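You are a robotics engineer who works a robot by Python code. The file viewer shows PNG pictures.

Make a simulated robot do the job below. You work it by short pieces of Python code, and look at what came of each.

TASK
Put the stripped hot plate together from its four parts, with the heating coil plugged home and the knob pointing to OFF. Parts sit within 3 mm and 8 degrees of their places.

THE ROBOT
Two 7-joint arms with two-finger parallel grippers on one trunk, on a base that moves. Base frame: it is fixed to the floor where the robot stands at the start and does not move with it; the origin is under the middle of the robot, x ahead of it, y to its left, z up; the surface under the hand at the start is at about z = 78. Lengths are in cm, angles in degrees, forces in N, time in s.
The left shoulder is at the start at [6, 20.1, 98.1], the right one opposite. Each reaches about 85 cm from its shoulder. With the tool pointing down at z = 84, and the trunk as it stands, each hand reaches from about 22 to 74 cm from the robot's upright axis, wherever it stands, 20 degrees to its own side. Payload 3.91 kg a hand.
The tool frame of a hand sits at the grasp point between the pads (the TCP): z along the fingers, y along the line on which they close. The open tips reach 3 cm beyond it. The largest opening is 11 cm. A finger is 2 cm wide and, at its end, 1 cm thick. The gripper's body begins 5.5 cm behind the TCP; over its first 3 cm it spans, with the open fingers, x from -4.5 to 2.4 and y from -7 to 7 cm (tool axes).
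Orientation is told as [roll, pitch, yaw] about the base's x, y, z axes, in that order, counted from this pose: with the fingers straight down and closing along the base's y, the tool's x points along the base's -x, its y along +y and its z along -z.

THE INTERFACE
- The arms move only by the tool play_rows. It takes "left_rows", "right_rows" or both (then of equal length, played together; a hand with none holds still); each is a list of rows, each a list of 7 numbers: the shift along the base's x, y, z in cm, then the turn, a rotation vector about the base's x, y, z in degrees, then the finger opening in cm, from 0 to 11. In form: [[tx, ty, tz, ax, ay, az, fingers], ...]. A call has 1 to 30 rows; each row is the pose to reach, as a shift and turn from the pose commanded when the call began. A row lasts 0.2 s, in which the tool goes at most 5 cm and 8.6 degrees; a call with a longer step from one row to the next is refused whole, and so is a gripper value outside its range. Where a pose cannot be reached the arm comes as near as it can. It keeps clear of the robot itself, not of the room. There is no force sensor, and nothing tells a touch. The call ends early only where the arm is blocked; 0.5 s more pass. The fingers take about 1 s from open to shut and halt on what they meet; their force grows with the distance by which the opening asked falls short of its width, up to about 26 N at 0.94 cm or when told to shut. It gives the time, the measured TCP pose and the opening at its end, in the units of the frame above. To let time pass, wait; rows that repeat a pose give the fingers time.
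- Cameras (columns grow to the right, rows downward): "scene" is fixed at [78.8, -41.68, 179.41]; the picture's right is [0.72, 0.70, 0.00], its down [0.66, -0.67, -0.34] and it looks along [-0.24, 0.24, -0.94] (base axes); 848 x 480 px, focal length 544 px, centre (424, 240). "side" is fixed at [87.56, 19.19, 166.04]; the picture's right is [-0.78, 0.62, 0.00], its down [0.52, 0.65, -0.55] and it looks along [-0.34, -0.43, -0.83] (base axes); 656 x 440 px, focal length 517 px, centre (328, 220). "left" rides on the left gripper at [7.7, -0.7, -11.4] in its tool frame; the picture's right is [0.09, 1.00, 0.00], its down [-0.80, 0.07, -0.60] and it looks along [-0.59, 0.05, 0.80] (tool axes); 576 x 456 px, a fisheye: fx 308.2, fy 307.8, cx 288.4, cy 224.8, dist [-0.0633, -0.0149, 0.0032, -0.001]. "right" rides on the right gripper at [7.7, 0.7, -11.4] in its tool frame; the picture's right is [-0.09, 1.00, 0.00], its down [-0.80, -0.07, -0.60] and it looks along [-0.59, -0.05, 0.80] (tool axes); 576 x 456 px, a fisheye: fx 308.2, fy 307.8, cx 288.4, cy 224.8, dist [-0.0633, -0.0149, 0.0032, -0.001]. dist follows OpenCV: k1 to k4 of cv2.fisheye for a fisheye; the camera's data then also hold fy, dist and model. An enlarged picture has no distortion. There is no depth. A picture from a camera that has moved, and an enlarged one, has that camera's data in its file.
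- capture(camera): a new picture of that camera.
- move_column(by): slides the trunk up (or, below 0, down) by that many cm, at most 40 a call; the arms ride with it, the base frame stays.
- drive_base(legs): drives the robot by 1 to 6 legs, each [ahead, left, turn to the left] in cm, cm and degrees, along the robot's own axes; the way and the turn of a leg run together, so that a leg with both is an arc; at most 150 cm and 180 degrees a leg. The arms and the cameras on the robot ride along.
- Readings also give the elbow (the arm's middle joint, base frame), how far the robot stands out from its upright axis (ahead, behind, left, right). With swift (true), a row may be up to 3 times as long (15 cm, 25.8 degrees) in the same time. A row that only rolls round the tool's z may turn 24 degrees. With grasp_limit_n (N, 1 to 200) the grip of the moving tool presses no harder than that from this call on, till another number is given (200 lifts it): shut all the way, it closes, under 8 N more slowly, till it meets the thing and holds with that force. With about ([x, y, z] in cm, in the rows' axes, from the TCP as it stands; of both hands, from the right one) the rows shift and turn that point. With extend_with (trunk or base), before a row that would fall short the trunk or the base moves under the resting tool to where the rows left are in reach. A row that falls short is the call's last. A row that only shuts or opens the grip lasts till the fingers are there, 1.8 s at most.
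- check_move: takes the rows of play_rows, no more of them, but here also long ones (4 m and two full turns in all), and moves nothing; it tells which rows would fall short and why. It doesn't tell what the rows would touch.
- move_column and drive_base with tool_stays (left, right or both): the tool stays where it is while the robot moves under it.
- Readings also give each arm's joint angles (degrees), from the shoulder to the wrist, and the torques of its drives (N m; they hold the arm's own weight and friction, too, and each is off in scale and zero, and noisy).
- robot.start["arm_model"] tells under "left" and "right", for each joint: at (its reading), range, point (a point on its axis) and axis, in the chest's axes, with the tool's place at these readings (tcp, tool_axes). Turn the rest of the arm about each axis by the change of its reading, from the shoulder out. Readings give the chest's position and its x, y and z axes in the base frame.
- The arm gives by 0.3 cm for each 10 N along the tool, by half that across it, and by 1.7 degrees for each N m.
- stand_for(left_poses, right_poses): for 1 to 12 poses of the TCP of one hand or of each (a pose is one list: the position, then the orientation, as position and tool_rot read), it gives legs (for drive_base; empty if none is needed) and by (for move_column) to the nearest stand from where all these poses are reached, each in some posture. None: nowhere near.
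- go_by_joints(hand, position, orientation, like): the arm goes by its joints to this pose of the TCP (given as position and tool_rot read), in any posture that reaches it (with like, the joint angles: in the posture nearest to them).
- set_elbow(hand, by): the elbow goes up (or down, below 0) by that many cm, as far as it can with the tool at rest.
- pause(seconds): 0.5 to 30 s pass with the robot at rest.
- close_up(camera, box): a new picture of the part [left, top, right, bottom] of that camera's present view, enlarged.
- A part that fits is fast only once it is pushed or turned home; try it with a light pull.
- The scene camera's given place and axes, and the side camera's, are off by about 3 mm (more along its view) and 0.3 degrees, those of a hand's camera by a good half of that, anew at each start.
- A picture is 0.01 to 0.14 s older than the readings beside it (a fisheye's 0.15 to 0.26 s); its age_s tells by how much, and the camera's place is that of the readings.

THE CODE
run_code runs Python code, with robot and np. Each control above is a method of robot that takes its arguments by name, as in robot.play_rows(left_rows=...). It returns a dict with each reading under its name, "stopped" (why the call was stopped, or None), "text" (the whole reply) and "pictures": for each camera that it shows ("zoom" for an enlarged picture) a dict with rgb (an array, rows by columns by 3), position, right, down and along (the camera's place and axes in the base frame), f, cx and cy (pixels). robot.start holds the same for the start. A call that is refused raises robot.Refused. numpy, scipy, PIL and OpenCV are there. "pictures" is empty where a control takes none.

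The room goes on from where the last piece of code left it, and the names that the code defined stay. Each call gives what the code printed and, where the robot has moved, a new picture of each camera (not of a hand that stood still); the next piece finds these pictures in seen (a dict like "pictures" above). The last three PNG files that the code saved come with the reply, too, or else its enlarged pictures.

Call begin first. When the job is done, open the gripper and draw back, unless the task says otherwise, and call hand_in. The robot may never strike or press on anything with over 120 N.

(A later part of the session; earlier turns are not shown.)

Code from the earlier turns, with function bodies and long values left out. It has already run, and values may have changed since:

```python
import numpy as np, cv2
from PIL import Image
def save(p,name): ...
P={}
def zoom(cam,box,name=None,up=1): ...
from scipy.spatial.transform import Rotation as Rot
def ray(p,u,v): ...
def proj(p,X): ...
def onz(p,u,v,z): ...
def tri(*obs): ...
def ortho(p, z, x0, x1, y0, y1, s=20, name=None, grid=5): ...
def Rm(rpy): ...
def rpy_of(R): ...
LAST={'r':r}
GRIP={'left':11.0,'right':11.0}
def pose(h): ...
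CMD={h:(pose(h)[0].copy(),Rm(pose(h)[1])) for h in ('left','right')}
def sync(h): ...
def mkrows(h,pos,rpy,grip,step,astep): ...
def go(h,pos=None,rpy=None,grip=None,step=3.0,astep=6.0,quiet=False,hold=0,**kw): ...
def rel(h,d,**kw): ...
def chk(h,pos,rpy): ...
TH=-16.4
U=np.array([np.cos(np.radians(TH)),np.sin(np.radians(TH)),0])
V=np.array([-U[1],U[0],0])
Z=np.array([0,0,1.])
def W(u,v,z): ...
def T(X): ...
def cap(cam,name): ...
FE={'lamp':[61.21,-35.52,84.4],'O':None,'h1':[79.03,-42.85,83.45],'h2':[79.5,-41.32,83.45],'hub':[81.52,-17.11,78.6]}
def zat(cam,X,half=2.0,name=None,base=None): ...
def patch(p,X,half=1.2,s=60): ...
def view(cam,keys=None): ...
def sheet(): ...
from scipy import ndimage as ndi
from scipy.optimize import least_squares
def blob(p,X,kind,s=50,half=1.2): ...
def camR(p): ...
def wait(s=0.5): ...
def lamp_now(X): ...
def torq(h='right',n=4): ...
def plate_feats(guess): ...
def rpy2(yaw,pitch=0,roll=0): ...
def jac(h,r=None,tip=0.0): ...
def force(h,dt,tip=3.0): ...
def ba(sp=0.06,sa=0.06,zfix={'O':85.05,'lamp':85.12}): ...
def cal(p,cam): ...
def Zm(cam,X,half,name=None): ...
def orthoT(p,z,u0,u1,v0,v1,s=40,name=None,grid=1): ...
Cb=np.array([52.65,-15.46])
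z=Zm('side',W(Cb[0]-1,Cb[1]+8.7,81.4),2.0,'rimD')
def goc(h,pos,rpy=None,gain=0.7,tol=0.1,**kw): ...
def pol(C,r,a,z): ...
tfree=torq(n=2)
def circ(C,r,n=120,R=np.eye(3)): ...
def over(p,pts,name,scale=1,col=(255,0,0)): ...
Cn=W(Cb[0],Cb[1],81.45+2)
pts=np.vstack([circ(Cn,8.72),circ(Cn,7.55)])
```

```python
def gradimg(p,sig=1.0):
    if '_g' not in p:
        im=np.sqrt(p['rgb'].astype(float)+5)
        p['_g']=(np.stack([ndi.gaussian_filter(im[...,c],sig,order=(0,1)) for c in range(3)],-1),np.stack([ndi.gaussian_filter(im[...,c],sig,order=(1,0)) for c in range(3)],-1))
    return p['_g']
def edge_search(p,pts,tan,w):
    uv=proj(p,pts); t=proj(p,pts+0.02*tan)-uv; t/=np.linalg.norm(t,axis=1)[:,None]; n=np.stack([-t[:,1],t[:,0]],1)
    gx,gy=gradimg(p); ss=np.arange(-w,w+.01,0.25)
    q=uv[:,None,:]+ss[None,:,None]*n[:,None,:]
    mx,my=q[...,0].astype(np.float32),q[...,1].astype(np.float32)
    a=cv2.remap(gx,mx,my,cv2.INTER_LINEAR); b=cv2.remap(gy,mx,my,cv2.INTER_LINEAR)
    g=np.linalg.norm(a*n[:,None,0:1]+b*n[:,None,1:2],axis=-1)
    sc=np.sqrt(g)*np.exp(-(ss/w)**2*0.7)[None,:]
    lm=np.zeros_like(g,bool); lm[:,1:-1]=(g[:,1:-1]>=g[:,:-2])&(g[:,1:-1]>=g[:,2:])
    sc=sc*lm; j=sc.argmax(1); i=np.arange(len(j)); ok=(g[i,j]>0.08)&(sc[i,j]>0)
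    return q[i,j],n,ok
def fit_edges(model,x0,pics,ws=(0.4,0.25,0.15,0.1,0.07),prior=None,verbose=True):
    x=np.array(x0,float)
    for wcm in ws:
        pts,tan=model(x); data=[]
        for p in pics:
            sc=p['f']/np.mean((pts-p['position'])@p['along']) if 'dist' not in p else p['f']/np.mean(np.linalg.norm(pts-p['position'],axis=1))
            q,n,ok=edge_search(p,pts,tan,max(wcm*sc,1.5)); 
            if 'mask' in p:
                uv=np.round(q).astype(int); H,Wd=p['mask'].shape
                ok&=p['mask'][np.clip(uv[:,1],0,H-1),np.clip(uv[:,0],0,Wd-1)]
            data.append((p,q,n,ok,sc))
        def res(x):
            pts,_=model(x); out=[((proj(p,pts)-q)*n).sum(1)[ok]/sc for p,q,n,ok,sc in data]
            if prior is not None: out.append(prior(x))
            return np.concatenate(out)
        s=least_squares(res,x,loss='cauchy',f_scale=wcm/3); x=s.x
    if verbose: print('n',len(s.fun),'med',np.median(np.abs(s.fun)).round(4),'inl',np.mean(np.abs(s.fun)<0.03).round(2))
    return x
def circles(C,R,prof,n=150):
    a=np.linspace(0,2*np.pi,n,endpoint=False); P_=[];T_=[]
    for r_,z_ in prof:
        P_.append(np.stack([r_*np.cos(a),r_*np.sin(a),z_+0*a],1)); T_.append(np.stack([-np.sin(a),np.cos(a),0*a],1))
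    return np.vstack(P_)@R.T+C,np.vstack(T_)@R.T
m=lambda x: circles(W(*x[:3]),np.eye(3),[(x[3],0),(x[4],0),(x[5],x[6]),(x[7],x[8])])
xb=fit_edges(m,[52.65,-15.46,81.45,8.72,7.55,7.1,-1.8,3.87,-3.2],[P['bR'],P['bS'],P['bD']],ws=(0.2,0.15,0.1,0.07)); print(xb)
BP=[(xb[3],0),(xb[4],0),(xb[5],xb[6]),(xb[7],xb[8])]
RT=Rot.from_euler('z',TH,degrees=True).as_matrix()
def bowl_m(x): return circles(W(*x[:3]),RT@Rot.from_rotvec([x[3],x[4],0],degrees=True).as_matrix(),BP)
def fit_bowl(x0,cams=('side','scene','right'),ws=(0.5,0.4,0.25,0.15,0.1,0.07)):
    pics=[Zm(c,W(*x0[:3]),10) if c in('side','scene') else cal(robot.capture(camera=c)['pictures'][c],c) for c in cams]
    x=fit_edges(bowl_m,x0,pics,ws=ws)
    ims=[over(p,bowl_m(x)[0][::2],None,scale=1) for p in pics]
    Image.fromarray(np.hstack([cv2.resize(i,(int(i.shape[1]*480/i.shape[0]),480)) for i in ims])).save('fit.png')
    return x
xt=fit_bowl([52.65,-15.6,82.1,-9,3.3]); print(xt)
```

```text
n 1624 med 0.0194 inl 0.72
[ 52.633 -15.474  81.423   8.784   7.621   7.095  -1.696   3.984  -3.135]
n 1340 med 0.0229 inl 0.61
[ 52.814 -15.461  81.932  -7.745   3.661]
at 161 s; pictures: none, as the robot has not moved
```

```python
rel('right',[0,0,1],step=0.3); wait(1)
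xt=fit_bowl(xt+[0,0,0.3,-4,1.5]); print(xt)
rel('right',[0,0,1.2],step=0.3); wait(1)
xt=fit_bowl(xt+[0,0,1.0,-1,0.3]); print(xt)
wait(3)
xt=fit_bowl(xt); print(xt, LAST['r']['right_finger_gap'])
Zm('right',CMD['right'][0]-[0,0,2.5],3,'g1');
```

```text
right cmd [ 41.464 -36.187  86.794] [  0.    0.  -36.4] | at [ 41.31 -36.17  86.72] [ -0.1  -0.2 -36.3] gap 1.2 t 161.7
n 1481 med 0.0265 inl 0.53
[ 52.731 -15.589  82.175 -12.125   4.719]
right cmd [ 41.464 -36.187  87.994] [  0.    0.  -36.4] | at [ 41.46 -36.14  88.06] [ -0.2  -0.1 -36.3] gap 0.0 t 164.2
n 495 med 0.0341 inl 0.44
[ 52.735 -15.604  82.931 -12.597   5.727]
n 526 med 0.0331 inl 0.46
[ 52.768 -15.633  82.87  -12.304   5.465] 0.0
at 168 s; pictures: scene, right, side, g1.png
```

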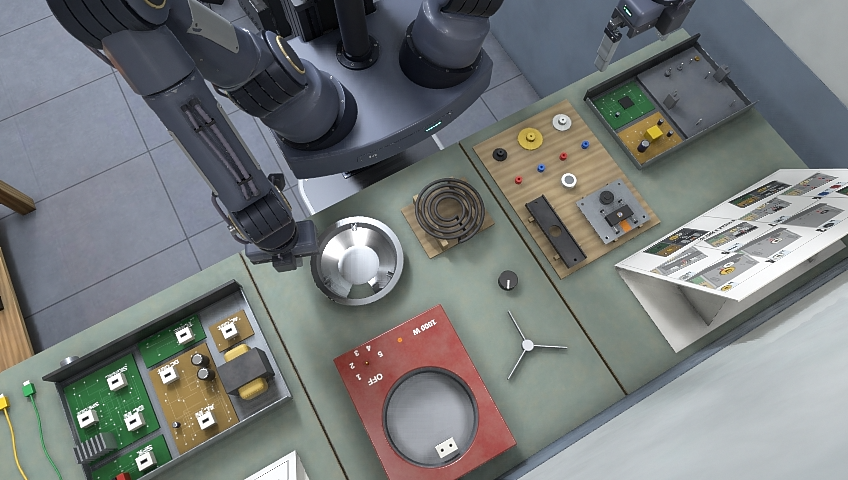

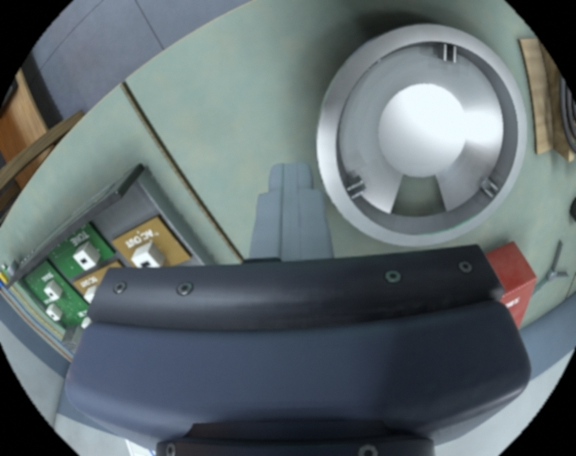

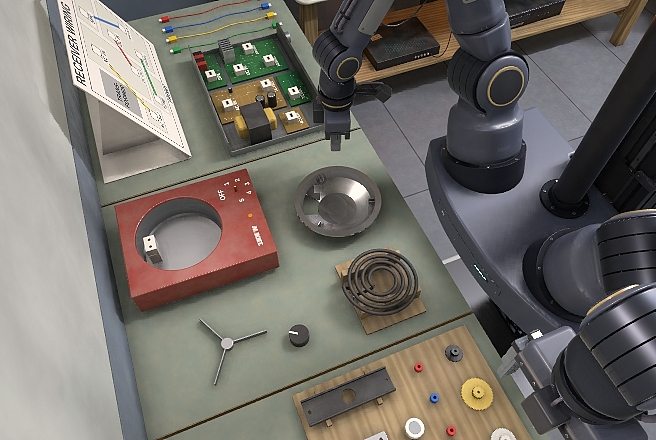

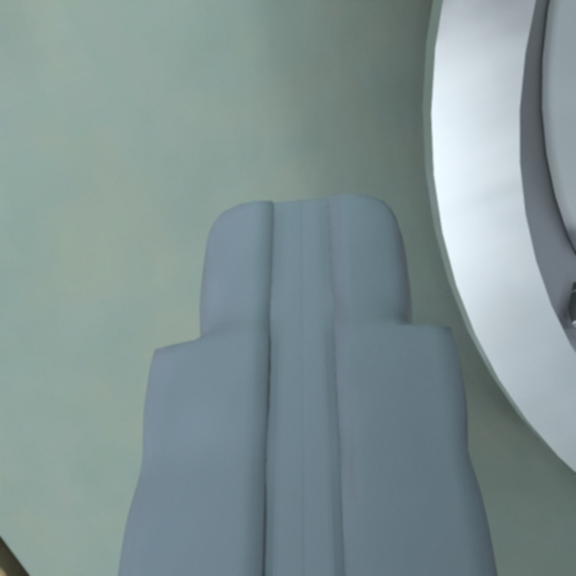

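```python
go('right',CMD['right'][0]+[0,0,14],grip=3.2)
go('right',W(48,-34,108),[0,0,TH])
go('right',W(35,-42,108),[0,0,TH+10]); wait(0.5)
xt=fit_bowl([52.7,-13.2,81.42,0,0],cams=('side','scene'),ws=(0.8,0.5,0.4,0.25,0.15,0.1,0.07)); print(xt)
cap('right','R2'); Image.fromarray(cv2.resize(P['R2']['rgb'],None,fx=2,fy=2,interpolation=cv2.INTER_CUBIC)).save('R2.png')
fit_img=Image.open('fit.png'); fit_img.save('fit2.png')
```

```text
right cmd [ 41.464 -36.187 101.994] [  0.    0.  -36.4] | at [ 41.43 -36.24 102.08] [ -0.2  -0.1 -36.2] gap 3.2 t 169.8
right cmd [ 36.447 -46.169 108.   ] [  0.    0.  -16.4] | at [ 36.28 -46.25 107.98] [  0.1   0.1 -16.5] gap 3.2 t 171.4
right cmd [ 21.718 -50.173 108.   ] [ 0.   0.  -6.4] | at [ 21.38 -50.27 108.11] [-0.1 -0.1 -6.7] gap 3.2 t 173.4
n 1097 med 0.0135 inl 0.8
[ 53.627 -13.265  81.43    0.133   0.099]
at 174 s; pictures: scene, right, side, fit.png, R2.png, fit2.png
```

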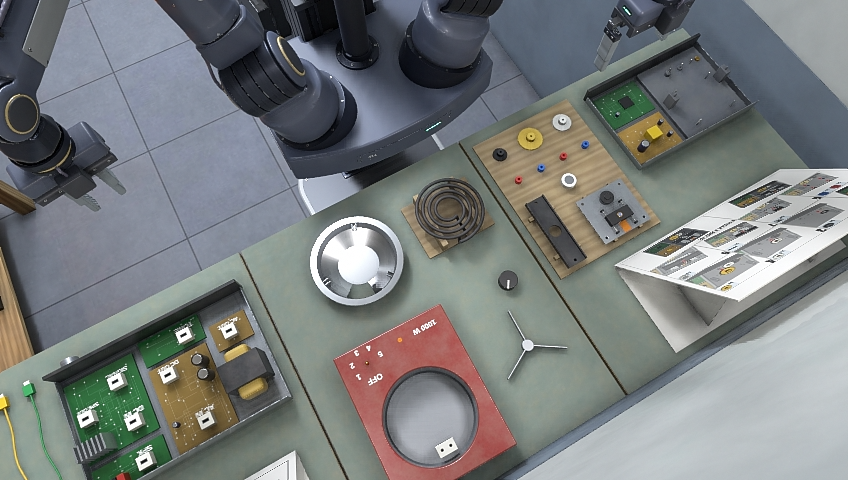

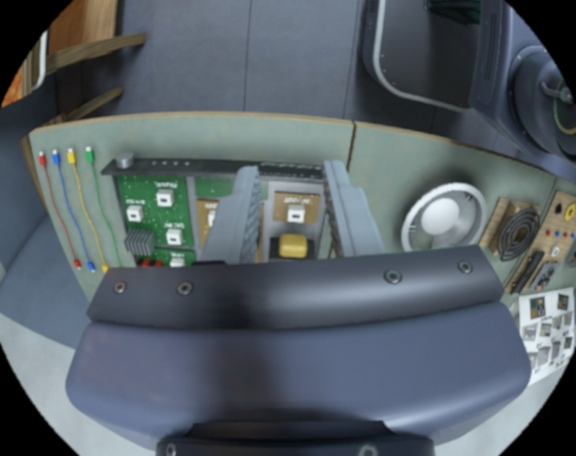

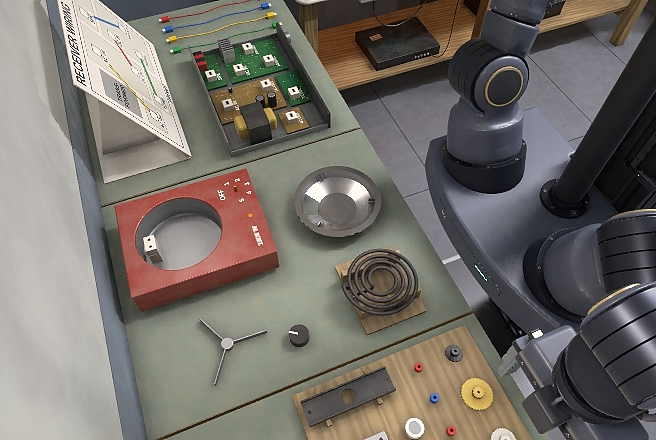

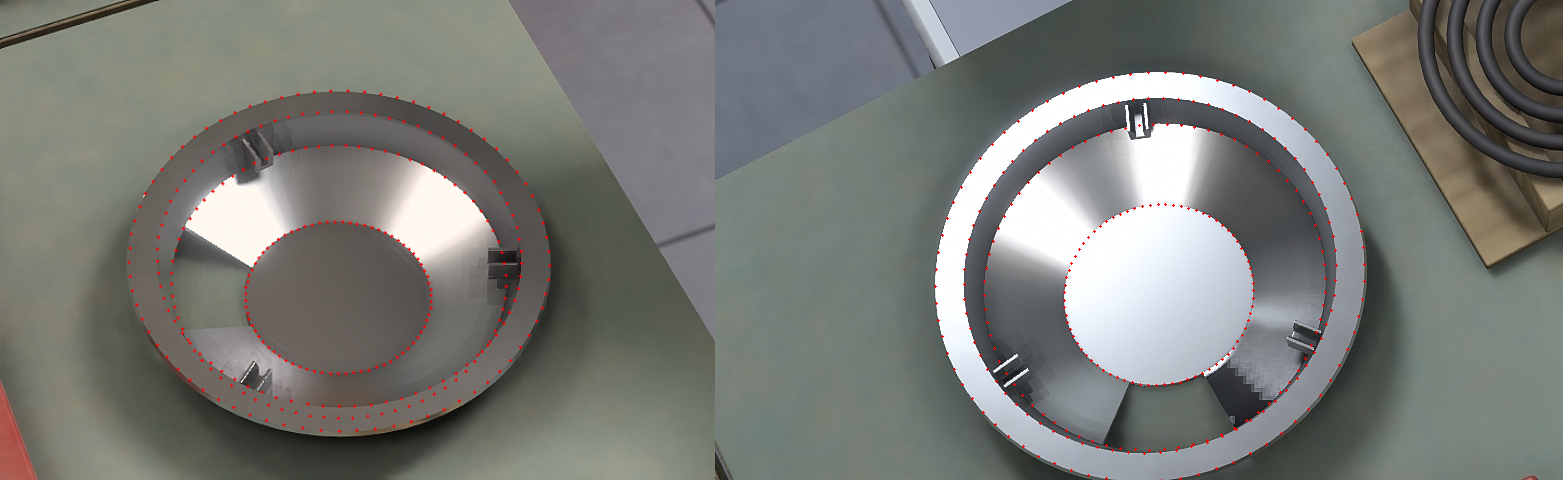

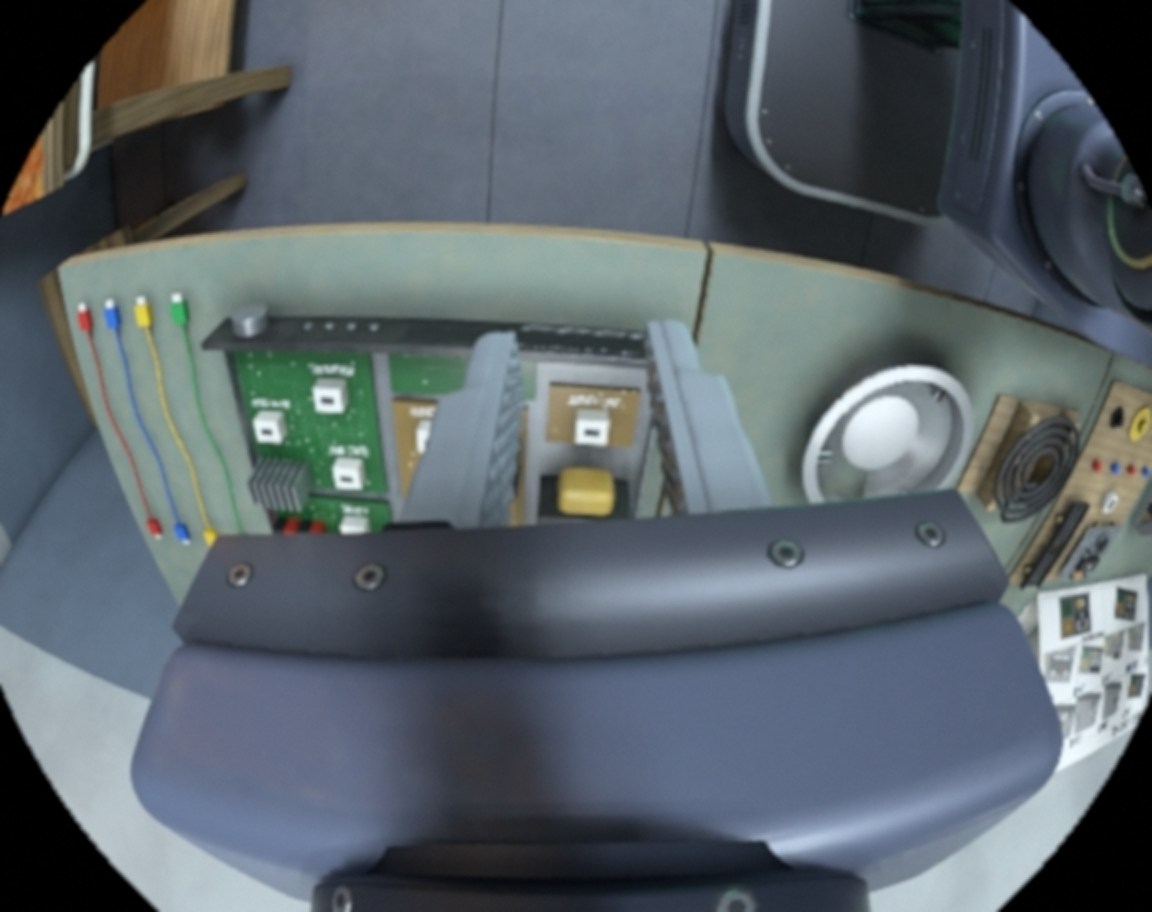

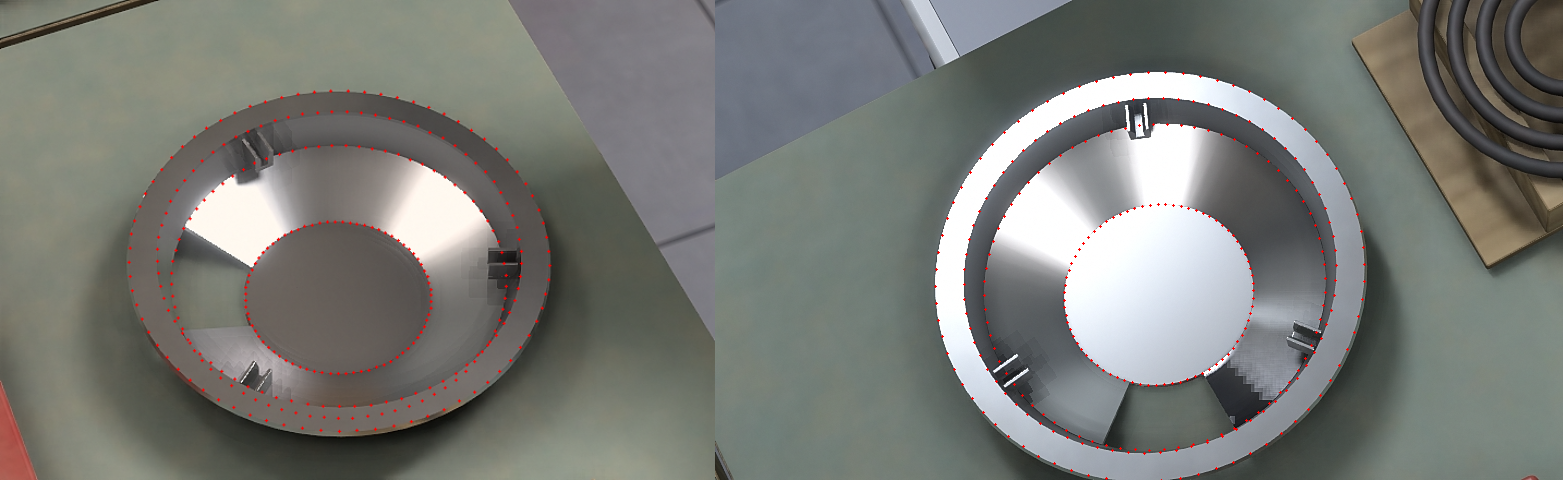

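```python
go('right',W(52,-15,108),[0,0,TH])
go('left',W(54,30,108),[0,0,TH],grip=3.2)
LAST['r']=robot.drive_base(legs=[[0,-20.5,0]]); print(LAST['r']['stopped'],LAST['r']['robot x, y, heading'],T(LAST['r']['chest position'])); wait(1); sync('left'); sync('right')
print(T(pose('left')[0]),T(pose('right')[0]))
xt=fit_bowl(xt,cams=('side','scene')); print(xt)
Cb=xt[:2]
zs=Zm('scene',W(*xt[:3]),10)
def polar_img(p,C,z,r0,r1,name=None,s=40,sa=5):
    rr=np.arange(r1,r0,-1/s); aa=np.radians(np.arange(-180,180,1/sa)); Rr,A=np.meshgrid(rr,aa,indexing='ij')
    X=(C[0]+Rr*np.cos(A))[...,None]*U+(C[1]+Rr*np.sin(A))[...,None]*V+z*Z
    uv=proj(p,X.reshape(-1,3)).astype(np.float32)
    im=cv2.remap(p['rgb'],uv[:,0].reshape(A.shape),uv[:,1].reshape(A.shape),cv2.INTER_CUBIC).copy()
    for a in range(-180,180,10):
        cv2.line(im,((a+180)*sa,0),((a+180)*sa,10),(255,255,0),1); cv2.putText(im,str(a),((a+180)*sa+2,20),0,0.35,(255,255,0),1)
    if name: Image.fromarray(im).save(name+'.png')
    return im
Image.fromarray(np.vstack([polar_img(zs,Cb,81.1,5.5,8.5),polar_img(Zm('side',W(*xt[:3]),10),Cb,81.1,5.5,8.5)])).save('pol.png')
```

```text
right cmd [ 45.649 -29.071 108.   ] [  0.    0.  -16.4] | at [ 45.76 -29.24 107.96] [  0.1   0.1 -16.6] gap 3.2 t 176.7
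left cmd [ 60.273  13.533 108.   ] [  0.    0.  -16.4] | at [ 60.21  13.35 107.98] [  0.3   0.2 -16.3] gap 3.21 t 178.0
None [14.69, -18.3, -15.9] [ 18.97  -13.629 104.02 ]
[ 54.229   9.341 107.91 ] [ 52.238 -35.745 108.01 ]
n 1084 med 0.0139 inl 0.81
[ 53.629 -13.265  81.428   0.1     0.165]
at 181 s; pictures: scene, right, left, side, fit.png, pol.png
```

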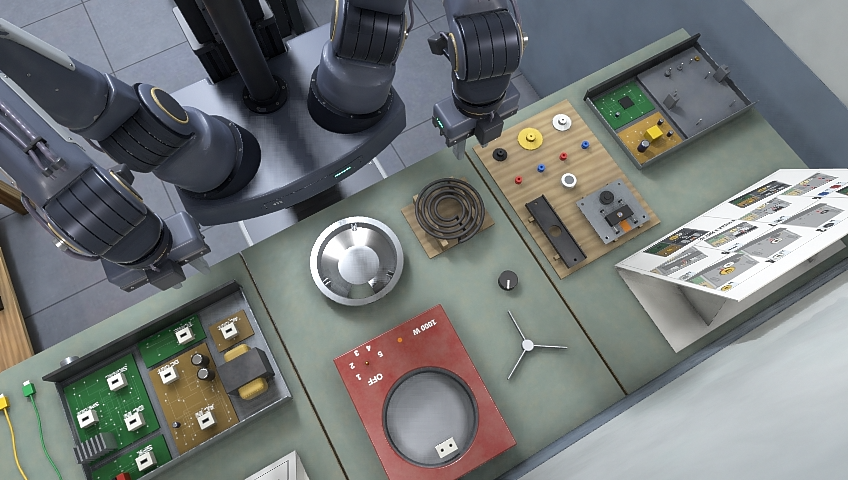

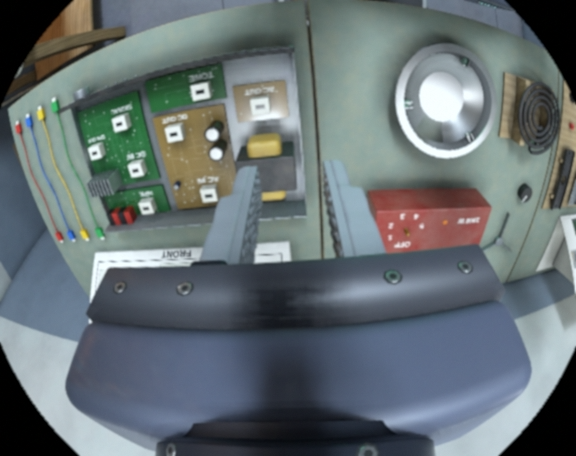

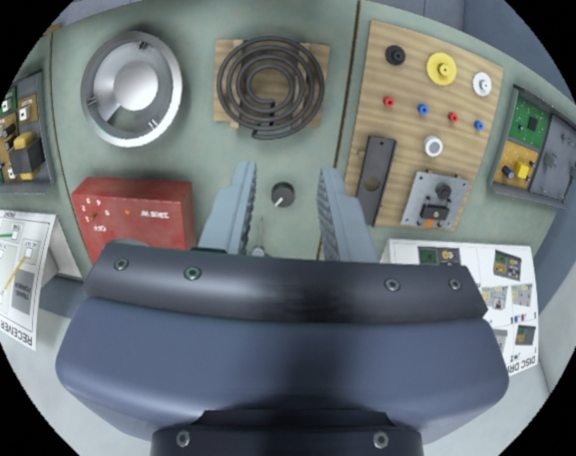

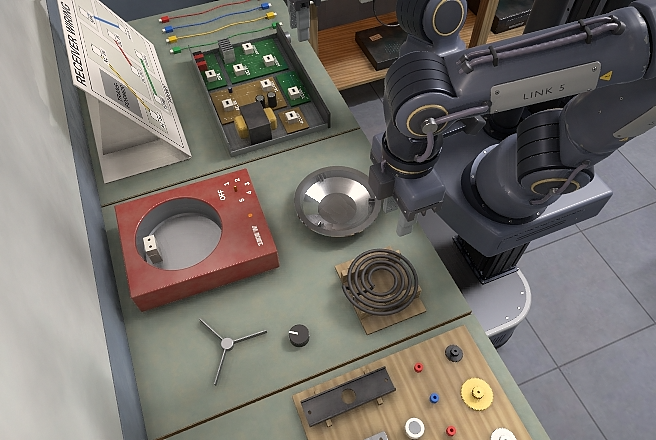

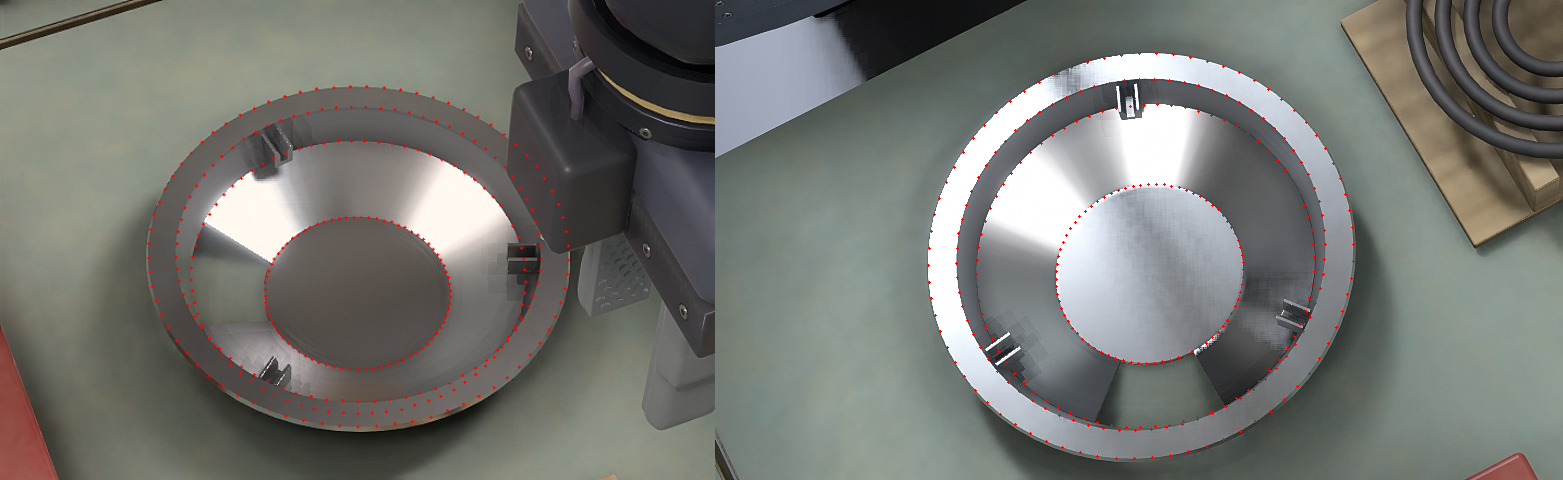

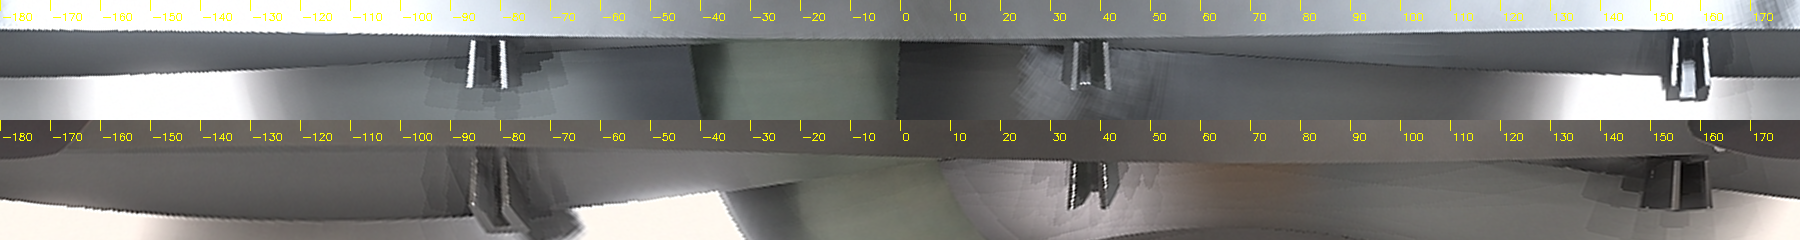

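```python
def rows_from(h,traj):
    p0,Rc=CMD[h]
    return [[float(x) for x in list(p-p0)+list(Rot.from_matrix(R@Rc.T).as_rotvec(degrees=True))+[GRIP[h]]] for p,R in traj]
def play2(tl,tr,check=False,**kw):
    if check:
        r=robot.check_move(left_rows=rows_from('left',tl),right_rows=rows_from('right',tr)); print(r['text']); return r
    for i in range(0,len(tl),30):
        a_,b_=tl[i:i+30],tr[i:i+30]
        r=robot.play_rows(left_rows=rows_from('left',a_),right_rows=rows_from('right',b_),**kw); LAST['r']=r
        CMD['left']=a_[-1];CMD['right']=b_[-1]
        if r['stopped']: print('STOPPED',r['text']); sync('left');sync('right'); return r
    return r
def lin(h,pos,rpy,n):
    p0,Rc=CMD[h]; d,rv,_=mkrows(h,pos,rpy,None,1,1)
    return [(p0+d*(i+1)/n,Rot.from_rotvec(rv*(i+1)/n,degrees=True).as_matrix()@Rc) for i in range(n)]
def go2(pl,rl,pr,rr,step=2.5,astep=6,check=False,**kw):
    n=max(mkrows('left',pl,rl,None,step,astep)[2],mkrows('right',pr,rr,None,step,astep)[2])
    r=play2(lin('left',pl,rl,n),lin('right',pr,rr,n),check=check,**kw)
    if not check: st()
def st():
    for h in('left','right'): print(h,'cmd',T(CMD[h][0]),'at',T(pose(h)[0]),pose(h)[1],'gap',LAST['r'][h+'_finger_gap'])
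A0=-20
go2(pol(Cb,8.1,A0+90,84),[0,0,TH+A0],pol(Cb,8.1,A0-90,84),[0,0,TH+A0],check=True)
go2(pol(Cw2:=np.array([85.0,-15.15]),8.1,90,92),[0,0,TH],pol(Cw2,8.1,-90,92),[0,0,TH],check=True)
go2(pol(Cb,11,A0+90,92),[0,0,TH+A0],pol(Cb,11,A0-90,92),[0,0,TH+A0])
```

```text
every row is in reach
every row is in reach
left cmd [57.391 -2.928 92.   ] at [57.478 -2.973 91.97 ] [ -0.2   0.  -36.5] gap 3.21
right cmd [ 49.867 -23.601  92.   ] at [ 49.563 -23.826  92.08 ] [ -0.1   0.1 -36.4] gap 3.2
at 183 s; pictures: scene, right, left, side
```

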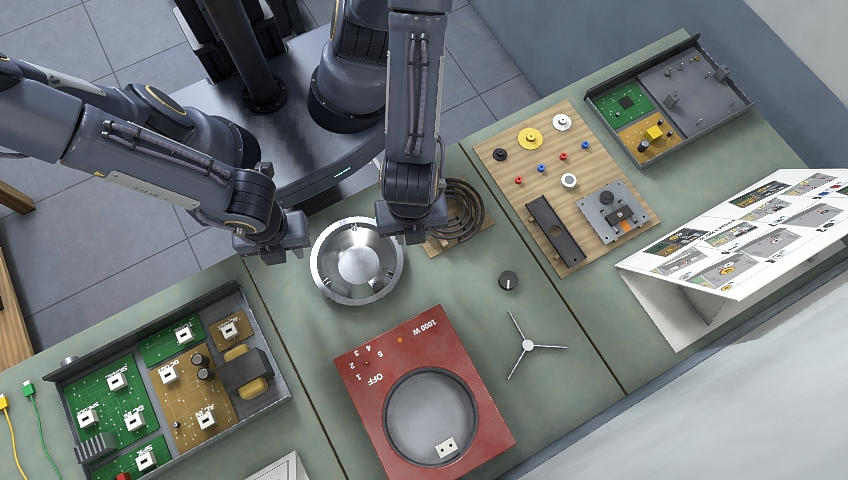

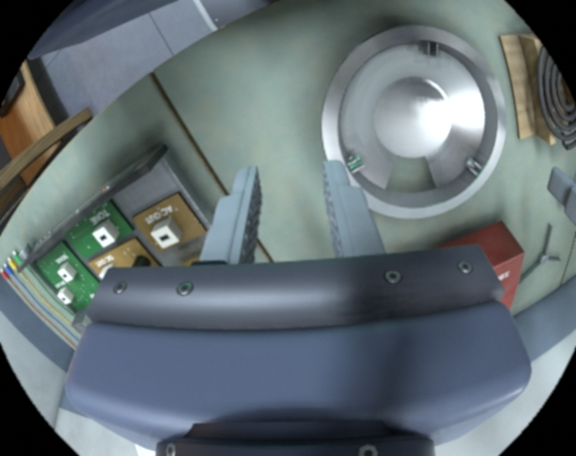

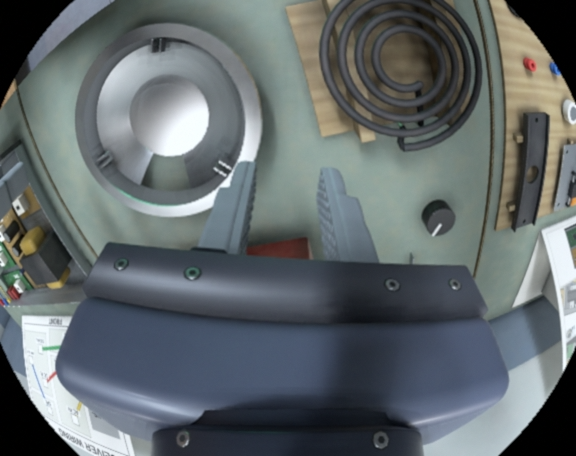

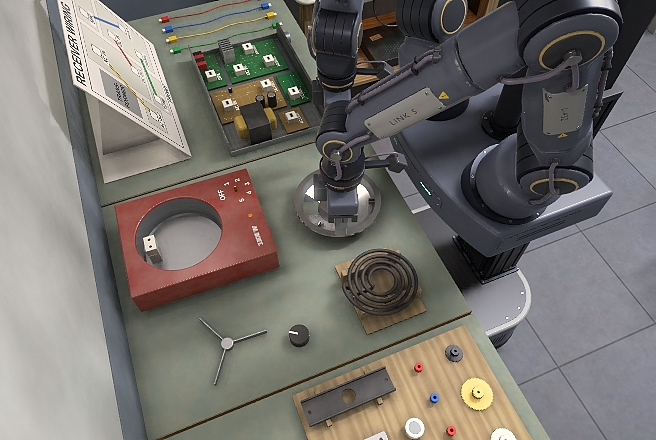

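```python
def resync(hs=('left','right'),n=1):
    wait(0.5)
    for h in hs: sync(h)
resync()
go2(pol(Cb,8.1,A0+90,94),[0,0,TH+A0],pol(Cb,8.1,A0-90,94),[0,0,TH+A0],step=1); wait(0.5); st()
def rigid2(c0,d,ang,step=1.0,astep=2.0,tilt=(0,0),smooth=True,**kw):
    d=np.array(d,float); rv=tilt[0]*U+tilt[1]*V+ang*Z
    n=int(max(1,np.ceil(np.linalg.norm(d)/step),np.ceil(np.linalg.norm(rv)/astep)))
    tr={}
    for h in('left','right'):
        p0,Rc=CMD[h]; tr[h]=[]
        for i in range(n):
            s=(i+1)/n
            if smooth and n>3: s=0.5*s+0.5*(1-np.cos(np.pi*s))/2
            Q=Rot.from_rotvec(rv*s,degrees=True).as_matrix(); tr[h].append((c0+d*s+Q@(p0-c0),Q@Rc))
    play2(tr['left'],tr['right'],**kw); return c0+d
c=W(*Cb,94)
c=rigid2(c,[0,0,0],20); st(); print(np.linalg.norm(pose('left')[0]-pose('right')[0]))
for k in range(3):
    c=rigid2(c,W(*(Cw2-Cb),0)/3,0); st(); print(np.linalg.norm(pose('left')[0]-pose('right')[0]),T(LAST['r']['chest position']))
wait(1); st()
```

```text
left cmd [56.399 -5.653 94.   ] at [56.268 -5.664 94.01 ] [  0.4   0.1 -36.4] gap 3.21
right cmd [ 50.859 -20.876  94.   ] at [ 51.199 -20.634  93.98 ] [ -0.1   0.1 -36.4] gap 3.2
left cmd [56.399 -5.653 94.   ] at [56.263 -5.644 94.   ] [  0.3   0.1 -36.4] gap 3.21
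right cmd [ 50.859 -20.876  94.   ] at [ 51.051 -20.698  94.04 ] [ -0.1   0.1 -36.4] gap 3.2
left cmd [53.629 -5.165 94.   ] at [53.494 -5.198 94.26 ] [  0.2   0.  -16.5] gap 3.21
right cmd [ 53.629 -21.365  94.   ] at [ 53.833 -21.047  93.98 ] [  0.1  -0.1 -16.6] gap 3.2
15.855311412898834
left cmd [64.086 -5.793 94.   ] at [63.887 -5.694 94.16 ] [  0.2   0.1 -16.5] gap 3.21
right cmd [ 64.086 -21.993  94.   ] at [ 64.144 -21.619  93.92 ] [  0.1   0.  -16.7] gap 3.2
15.929300047396936 [ 19.147 -13.524 104.18 ]
left cmd [74.543 -6.422 94.   ] at [74.578 -6.425 94.03 ] [  0.2   0.1 -16.5] gap 3.21
right cmd [ 74.543 -22.622  94.   ] at [ 74.739 -22.379  93.77 ] [  0.1   0.  -16.6] gap 3.2
15.956584847642059 [ 19.179 -13.525 104.08 ]
left cmd [85.   -7.05 94.  ] at [84.836 -7.065 94.   ] [  0.2   0.1 -16.5] gap 3.21
right cmd [ 85.   -23.25  94.  ] at [ 85.156 -22.992  93.85 ] [  0.1   0.  -16.6] gap 3.2
15.931588119205191 [ 19.283 -13.703 104.11 ]
left cmd [85.   -7.05 94.  ] at [84.945 -7.043 94.03 ] [  0.2   0.1 -16.5] gap 3.21
right cmd [ 85.   -23.25  94.  ] at [ 85.163 -22.98   93.88 ] [  0.1  -0.1 -16.6] gap 3.2
at 198 s; pictures: scene, right, left, side
```

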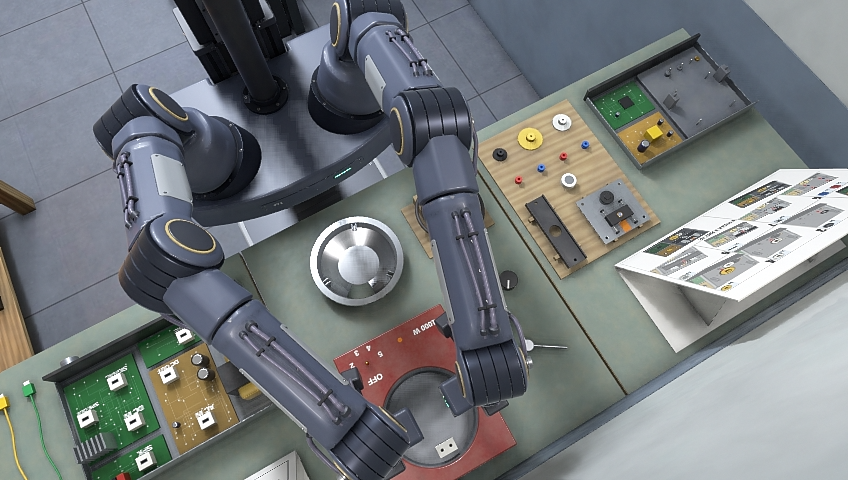

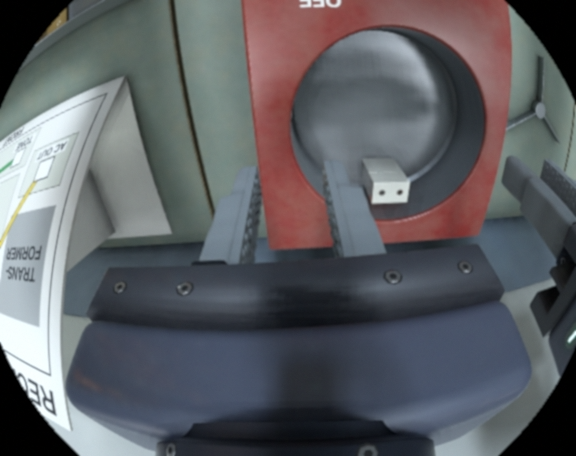

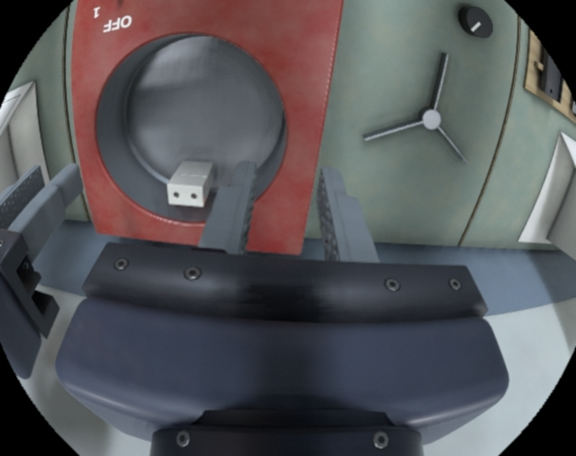

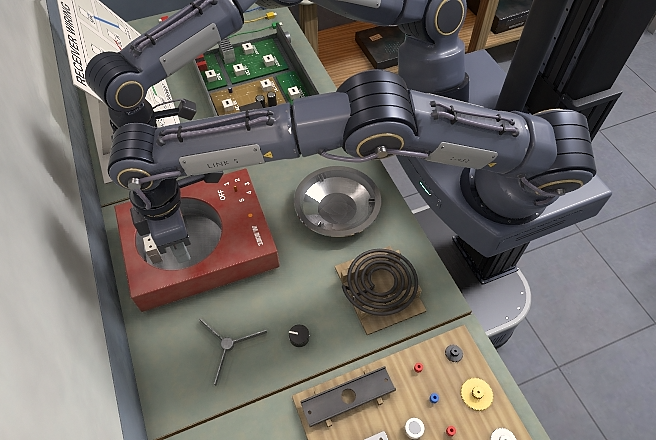

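```python
def adj(h,d,drpy=(0,0,0)):
    p,R=CMD[h]; CMD[h]=(p+W(*d),Rot.from_euler('xyz',drpy,degrees=True).as_matrix()@R)
adj('right',(0.17,0.27,-0.08),(0,0,-0.15)); adj('left',(-0.1,0.0,0.03),(0.2,0,0))
def well_m(x): return circles(W(*x[:3]),np.eye(3),[(x[3],0)])
pl=cal(cap('left','tmpL'),'left'); pr=cal(cap('right','tmpR'),'right')
for p in (pl,pr):
    print([T(blob(p,FE[k],k,half=0.8)) if blob(p,FE[k],k,half=0.8) is not None else None for k in('h1','h2')])
print(T(FE['h1']),T(FE['h2']))
go2(pol(Cb,8.1,90,94),[0,0,TH],pol(Cb,8.1,-90,94),[0,0,TH])
go2(pol(Cb,8.1,A0+90,87),[0,0,TH+A0],pol(Cb,8.1,A0-90,87),[0,0,TH+A0],step=1.2,astep=4); wait(1); st()
RG=8.06
go2(pol(Cb,RG,A0+90,83.65),[0,0,TH+A0],pol(Cb,RG,A0-90,83.65),[0,0,TH+A0],step=0.6); wait(1); st()
Zm('right',pol(Cb,RG,A0-90,81.4),4,'g1');Zm('left',pol(Cb,RG,A0+90,81.4),4,'g2');
```

```text
[array([ 90.354, -16.134,  84.238]), array([ 90.397, -14.533,  84.237])]
[array([ 90.546, -16.16 ,  84.238]), array([ 90.598, -14.575,  84.237])]
[ 90.567 -16.073  84.238] [ 90.606 -14.481  84.237]
left cmd [53.629 -5.165 94.   ] at [53.649 -5.121 93.94 ] [  0.2  -0.1 -16.5] gap 3.21
right cmd [ 53.629 -21.365  94.   ] at [ 53.512 -21.339  94.05 ] [  0.2  -0.4 -16.3] gap 3.2
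left cmd [56.399 -5.653 87.   ] at [56.411 -5.58  86.94 ] [ -0.2   0.1 -36.2] gap 3.21
right cmd [ 50.859 -20.876  87.   ] at [ 50.714 -20.933  87.01 ] [  0.   -0.1 -36.1] gap 3.2
left cmd [56.399 -5.653 87.   ] at [56.387 -5.535 86.96 ] [ -0.1   0.  -36.1] gap 3.21
right cmd [ 50.859 -20.876  87.   ] at [ 50.799 -21.012  87.17 ] [ -0.2   0.  -36. ] gap 3.2
left cmd [56.386 -5.691 83.65 ] at [56.479 -5.601 83.77 ] [ -0.1   0.1 -36.1] gap 3.21
right cmd [ 50.872 -20.839  83.65 ] at [ 50.91  -20.927  83.75 ] [ -0.2   0.  -36. ] gap 3.2
left cmd [56.386 -5.691 83.65 ] at [56.482 -5.611 83.78 ] [ -0.1   0.  -36.1] gap 3.21
right cmd [ 50.872 -20.839  83.65 ] at [ 50.905 -20.877  83.72 ] [ -0.1   0.  -36. ] gap 3.2
at 206 s; pictures: scene, right, left, side, tmpR.png, g1.png, g2.png
```

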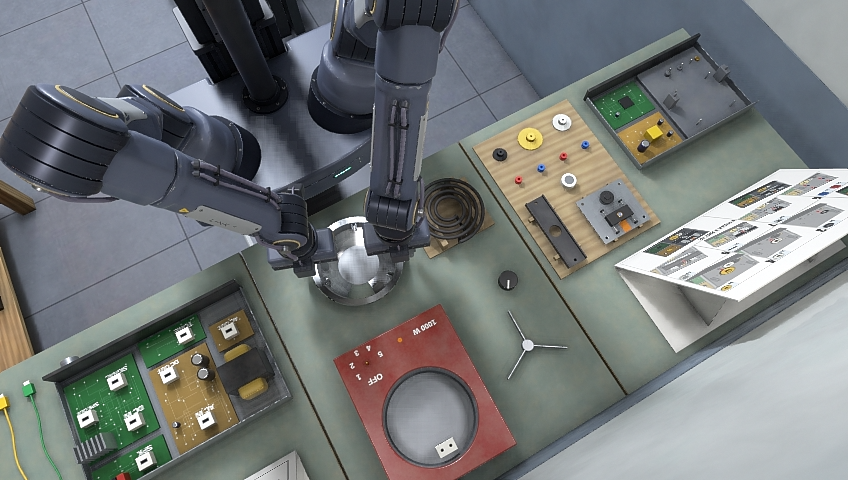

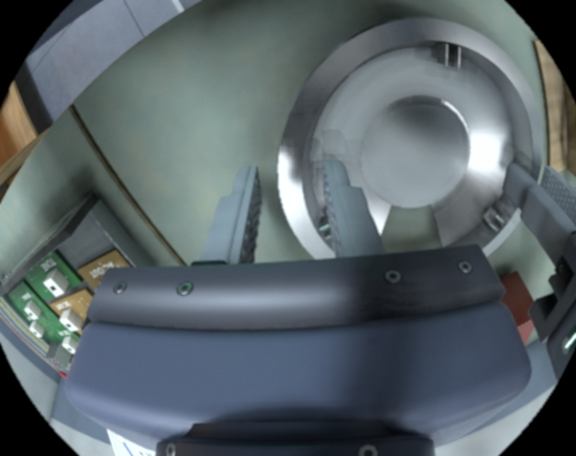

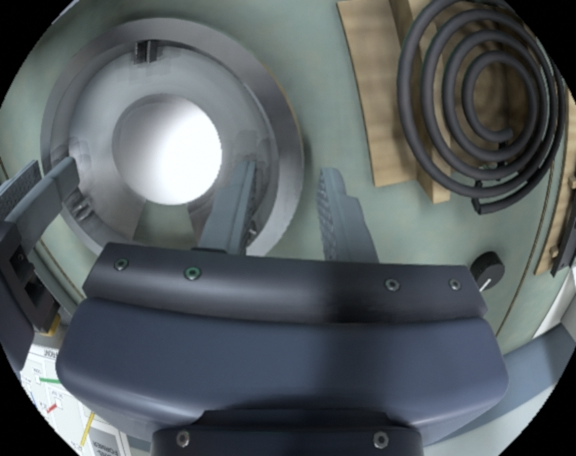

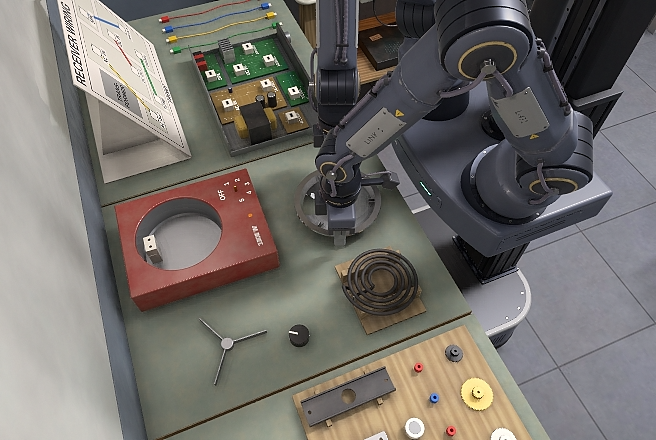

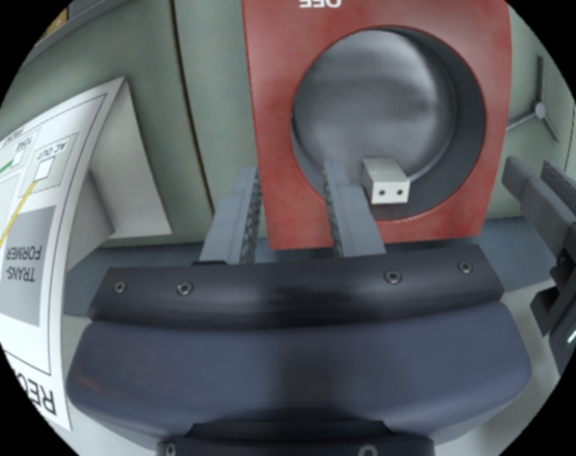

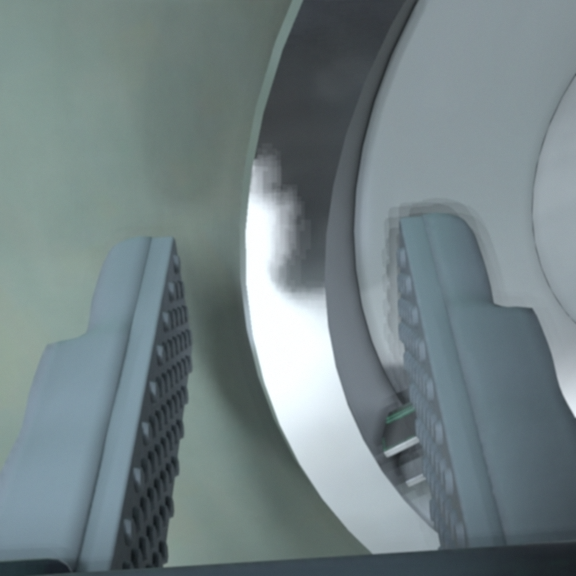

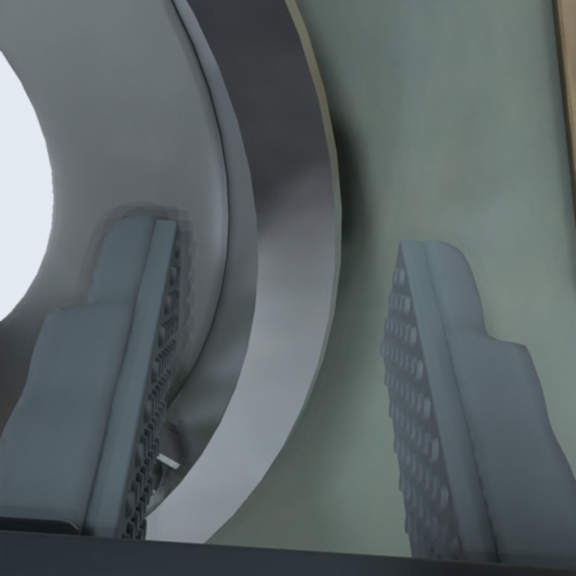

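```python
def grip2(g,n=1,**kw):
    GRIP['left']=GRIP['right']=g
    play2([CMD['left']]*n,[CMD['right']]*n,**kw)
c=rigid2(W(*Cb,81.43),[0,0,-0.12],0)
grip2(2.0); grip2(0,grasp_limit_n=7); wait(0.5); st()
grip2(0,n=3,grasp_limit_n=200); wait(0.5); st()
c=W(*Cb,81.43)
c=rigid2(c,[0,0,1.5],0,step=0.3); wait(1); st()
xt=fit_bowl(list(T(c))+[0,0],cams=('right','left','side','scene'),ws=(0.25,0.15,0.1,0.07)); print(xt)
wait(3); st()
xt=fit_bowl(xt,cams=('right','left','side','scene'),ws=(0.25,0.15,0.1,0.07)); print(xt)
```

```text
left cmd [56.386 -5.691 83.53 ] at [56.395 -5.564 83.68 ] [ -0.2  -0.2 -36. ] gap 1.45
right cmd [ 50.872 -20.839  83.53 ] at [ 50.805 -20.854  83.58 ] [  0.2  -0.3 -35.9] gap 1.46
left cmd [56.386 -5.691 83.53 ] at [56.407 -5.602 83.66 ] [ -0.3  -0.1 -35.9] gap 1.38
right cmd [ 50.872 -20.839  83.53 ] at [ 50.842 -20.874  83.58 ] [  0.3   0.  -36.1] gap 1.43
left cmd [56.386 -5.691 85.03 ] at [56.391 -5.513 85.06 ] [ -0.3  -0.1 -36.2] gap 1.38
right cmd [ 50.872 -20.839  85.03 ] at [ 50.78  -21.018  84.97 ] [  0.3  -0.2 -36.2] gap 1.42
n 1507 med 0.0286 inl 0.53
[ 53.644 -13.375  82.815   0.386  -0.044]
left cmd [56.386 -5.691 85.03 ] at [56.391 -5.513 85.06 ] [ -0.3  -0.1 -36.2] gap 1.38
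right cmd [ 50.872 -20.839  85.03 ] at [ 50.777 -21.008  84.97 ] [  0.3  -0.2 -36.2] gap 1.42
n 1517 med 0.0286 inl 0.52
[ 53.639 -13.379  82.793   0.39    0.035]
at 216 s; pictures: scene, right, left, side
```

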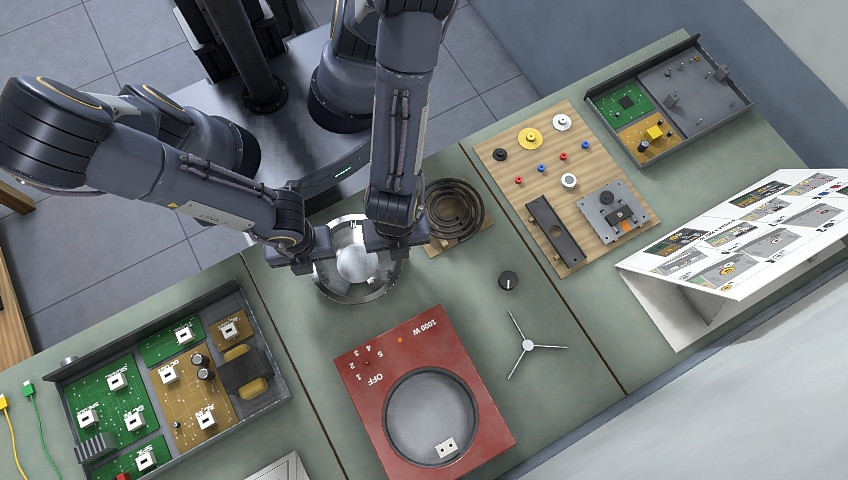

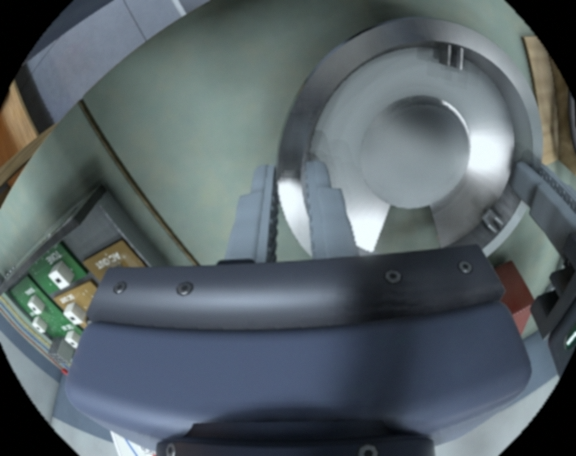

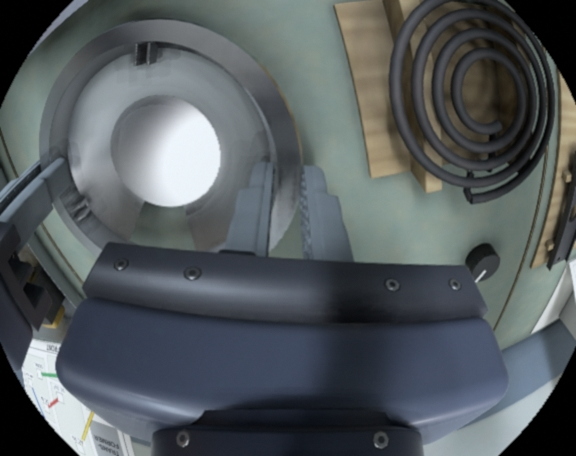

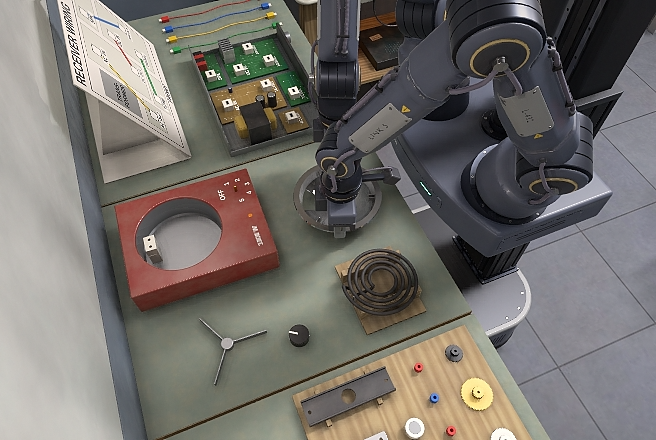

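```python
c=rigid2(c,[0,0,0],20.85,astep=1.0); wait(0.5); st()
xt=fit_bowl(xt,cams=('right','side','scene'),ws=(0.25,0.15,0.1,0.07)); print(xt)
if min(LAST['r']['left_finger_gap'],LAST['r']['right_finger_gap'])>1.3:
    c=rigid2(c,[0,0,8.0],0,step=0.5); wait(0.5); st()
    xt=fit_bowl(xt+[0,0,8,0,0],cams=('right','side','scene'),ws=(0.25,0.15,0.1,0.07)); print(xt)
Zm('right',CMD['right'][0]-[0,0,2.5],3,'g1');Zm('left',CMD['left'][0]-[0,0,2.5],3,'g2');
```

```text
left cmd [53.509 -5.206 85.03 ] at [53.487 -5.21  85.1  ] [ -0.1  -0.1 -15.5] gap 1.37
right cmd [ 53.748 -21.324  85.03 ] at [ 53.68  -21.342  85.09 ] [  0.2  -0.2 -15.3] gap 1.38
n 1192 med 0.0251 inl 0.59
[ 53.604 -13.411  82.822  -0.276   0.131]
left cmd [53.509 -5.206 93.03 ] at [53.499 -5.071 93.12 ] [ -0.1   0.  -15.5] gap 1.37
right cmd [ 53.748 -21.324  93.03 ] at [ 53.605 -21.406  93.12 ] [  0.2  -0.2 -15.4] gap 1.38
n 1216 med 0.021 inl 0.64
[ 53.652 -13.445  90.822  -0.401   0.17 ]
at 225 s; pictures: scene, right, left, side, g1.png, g2.png
```

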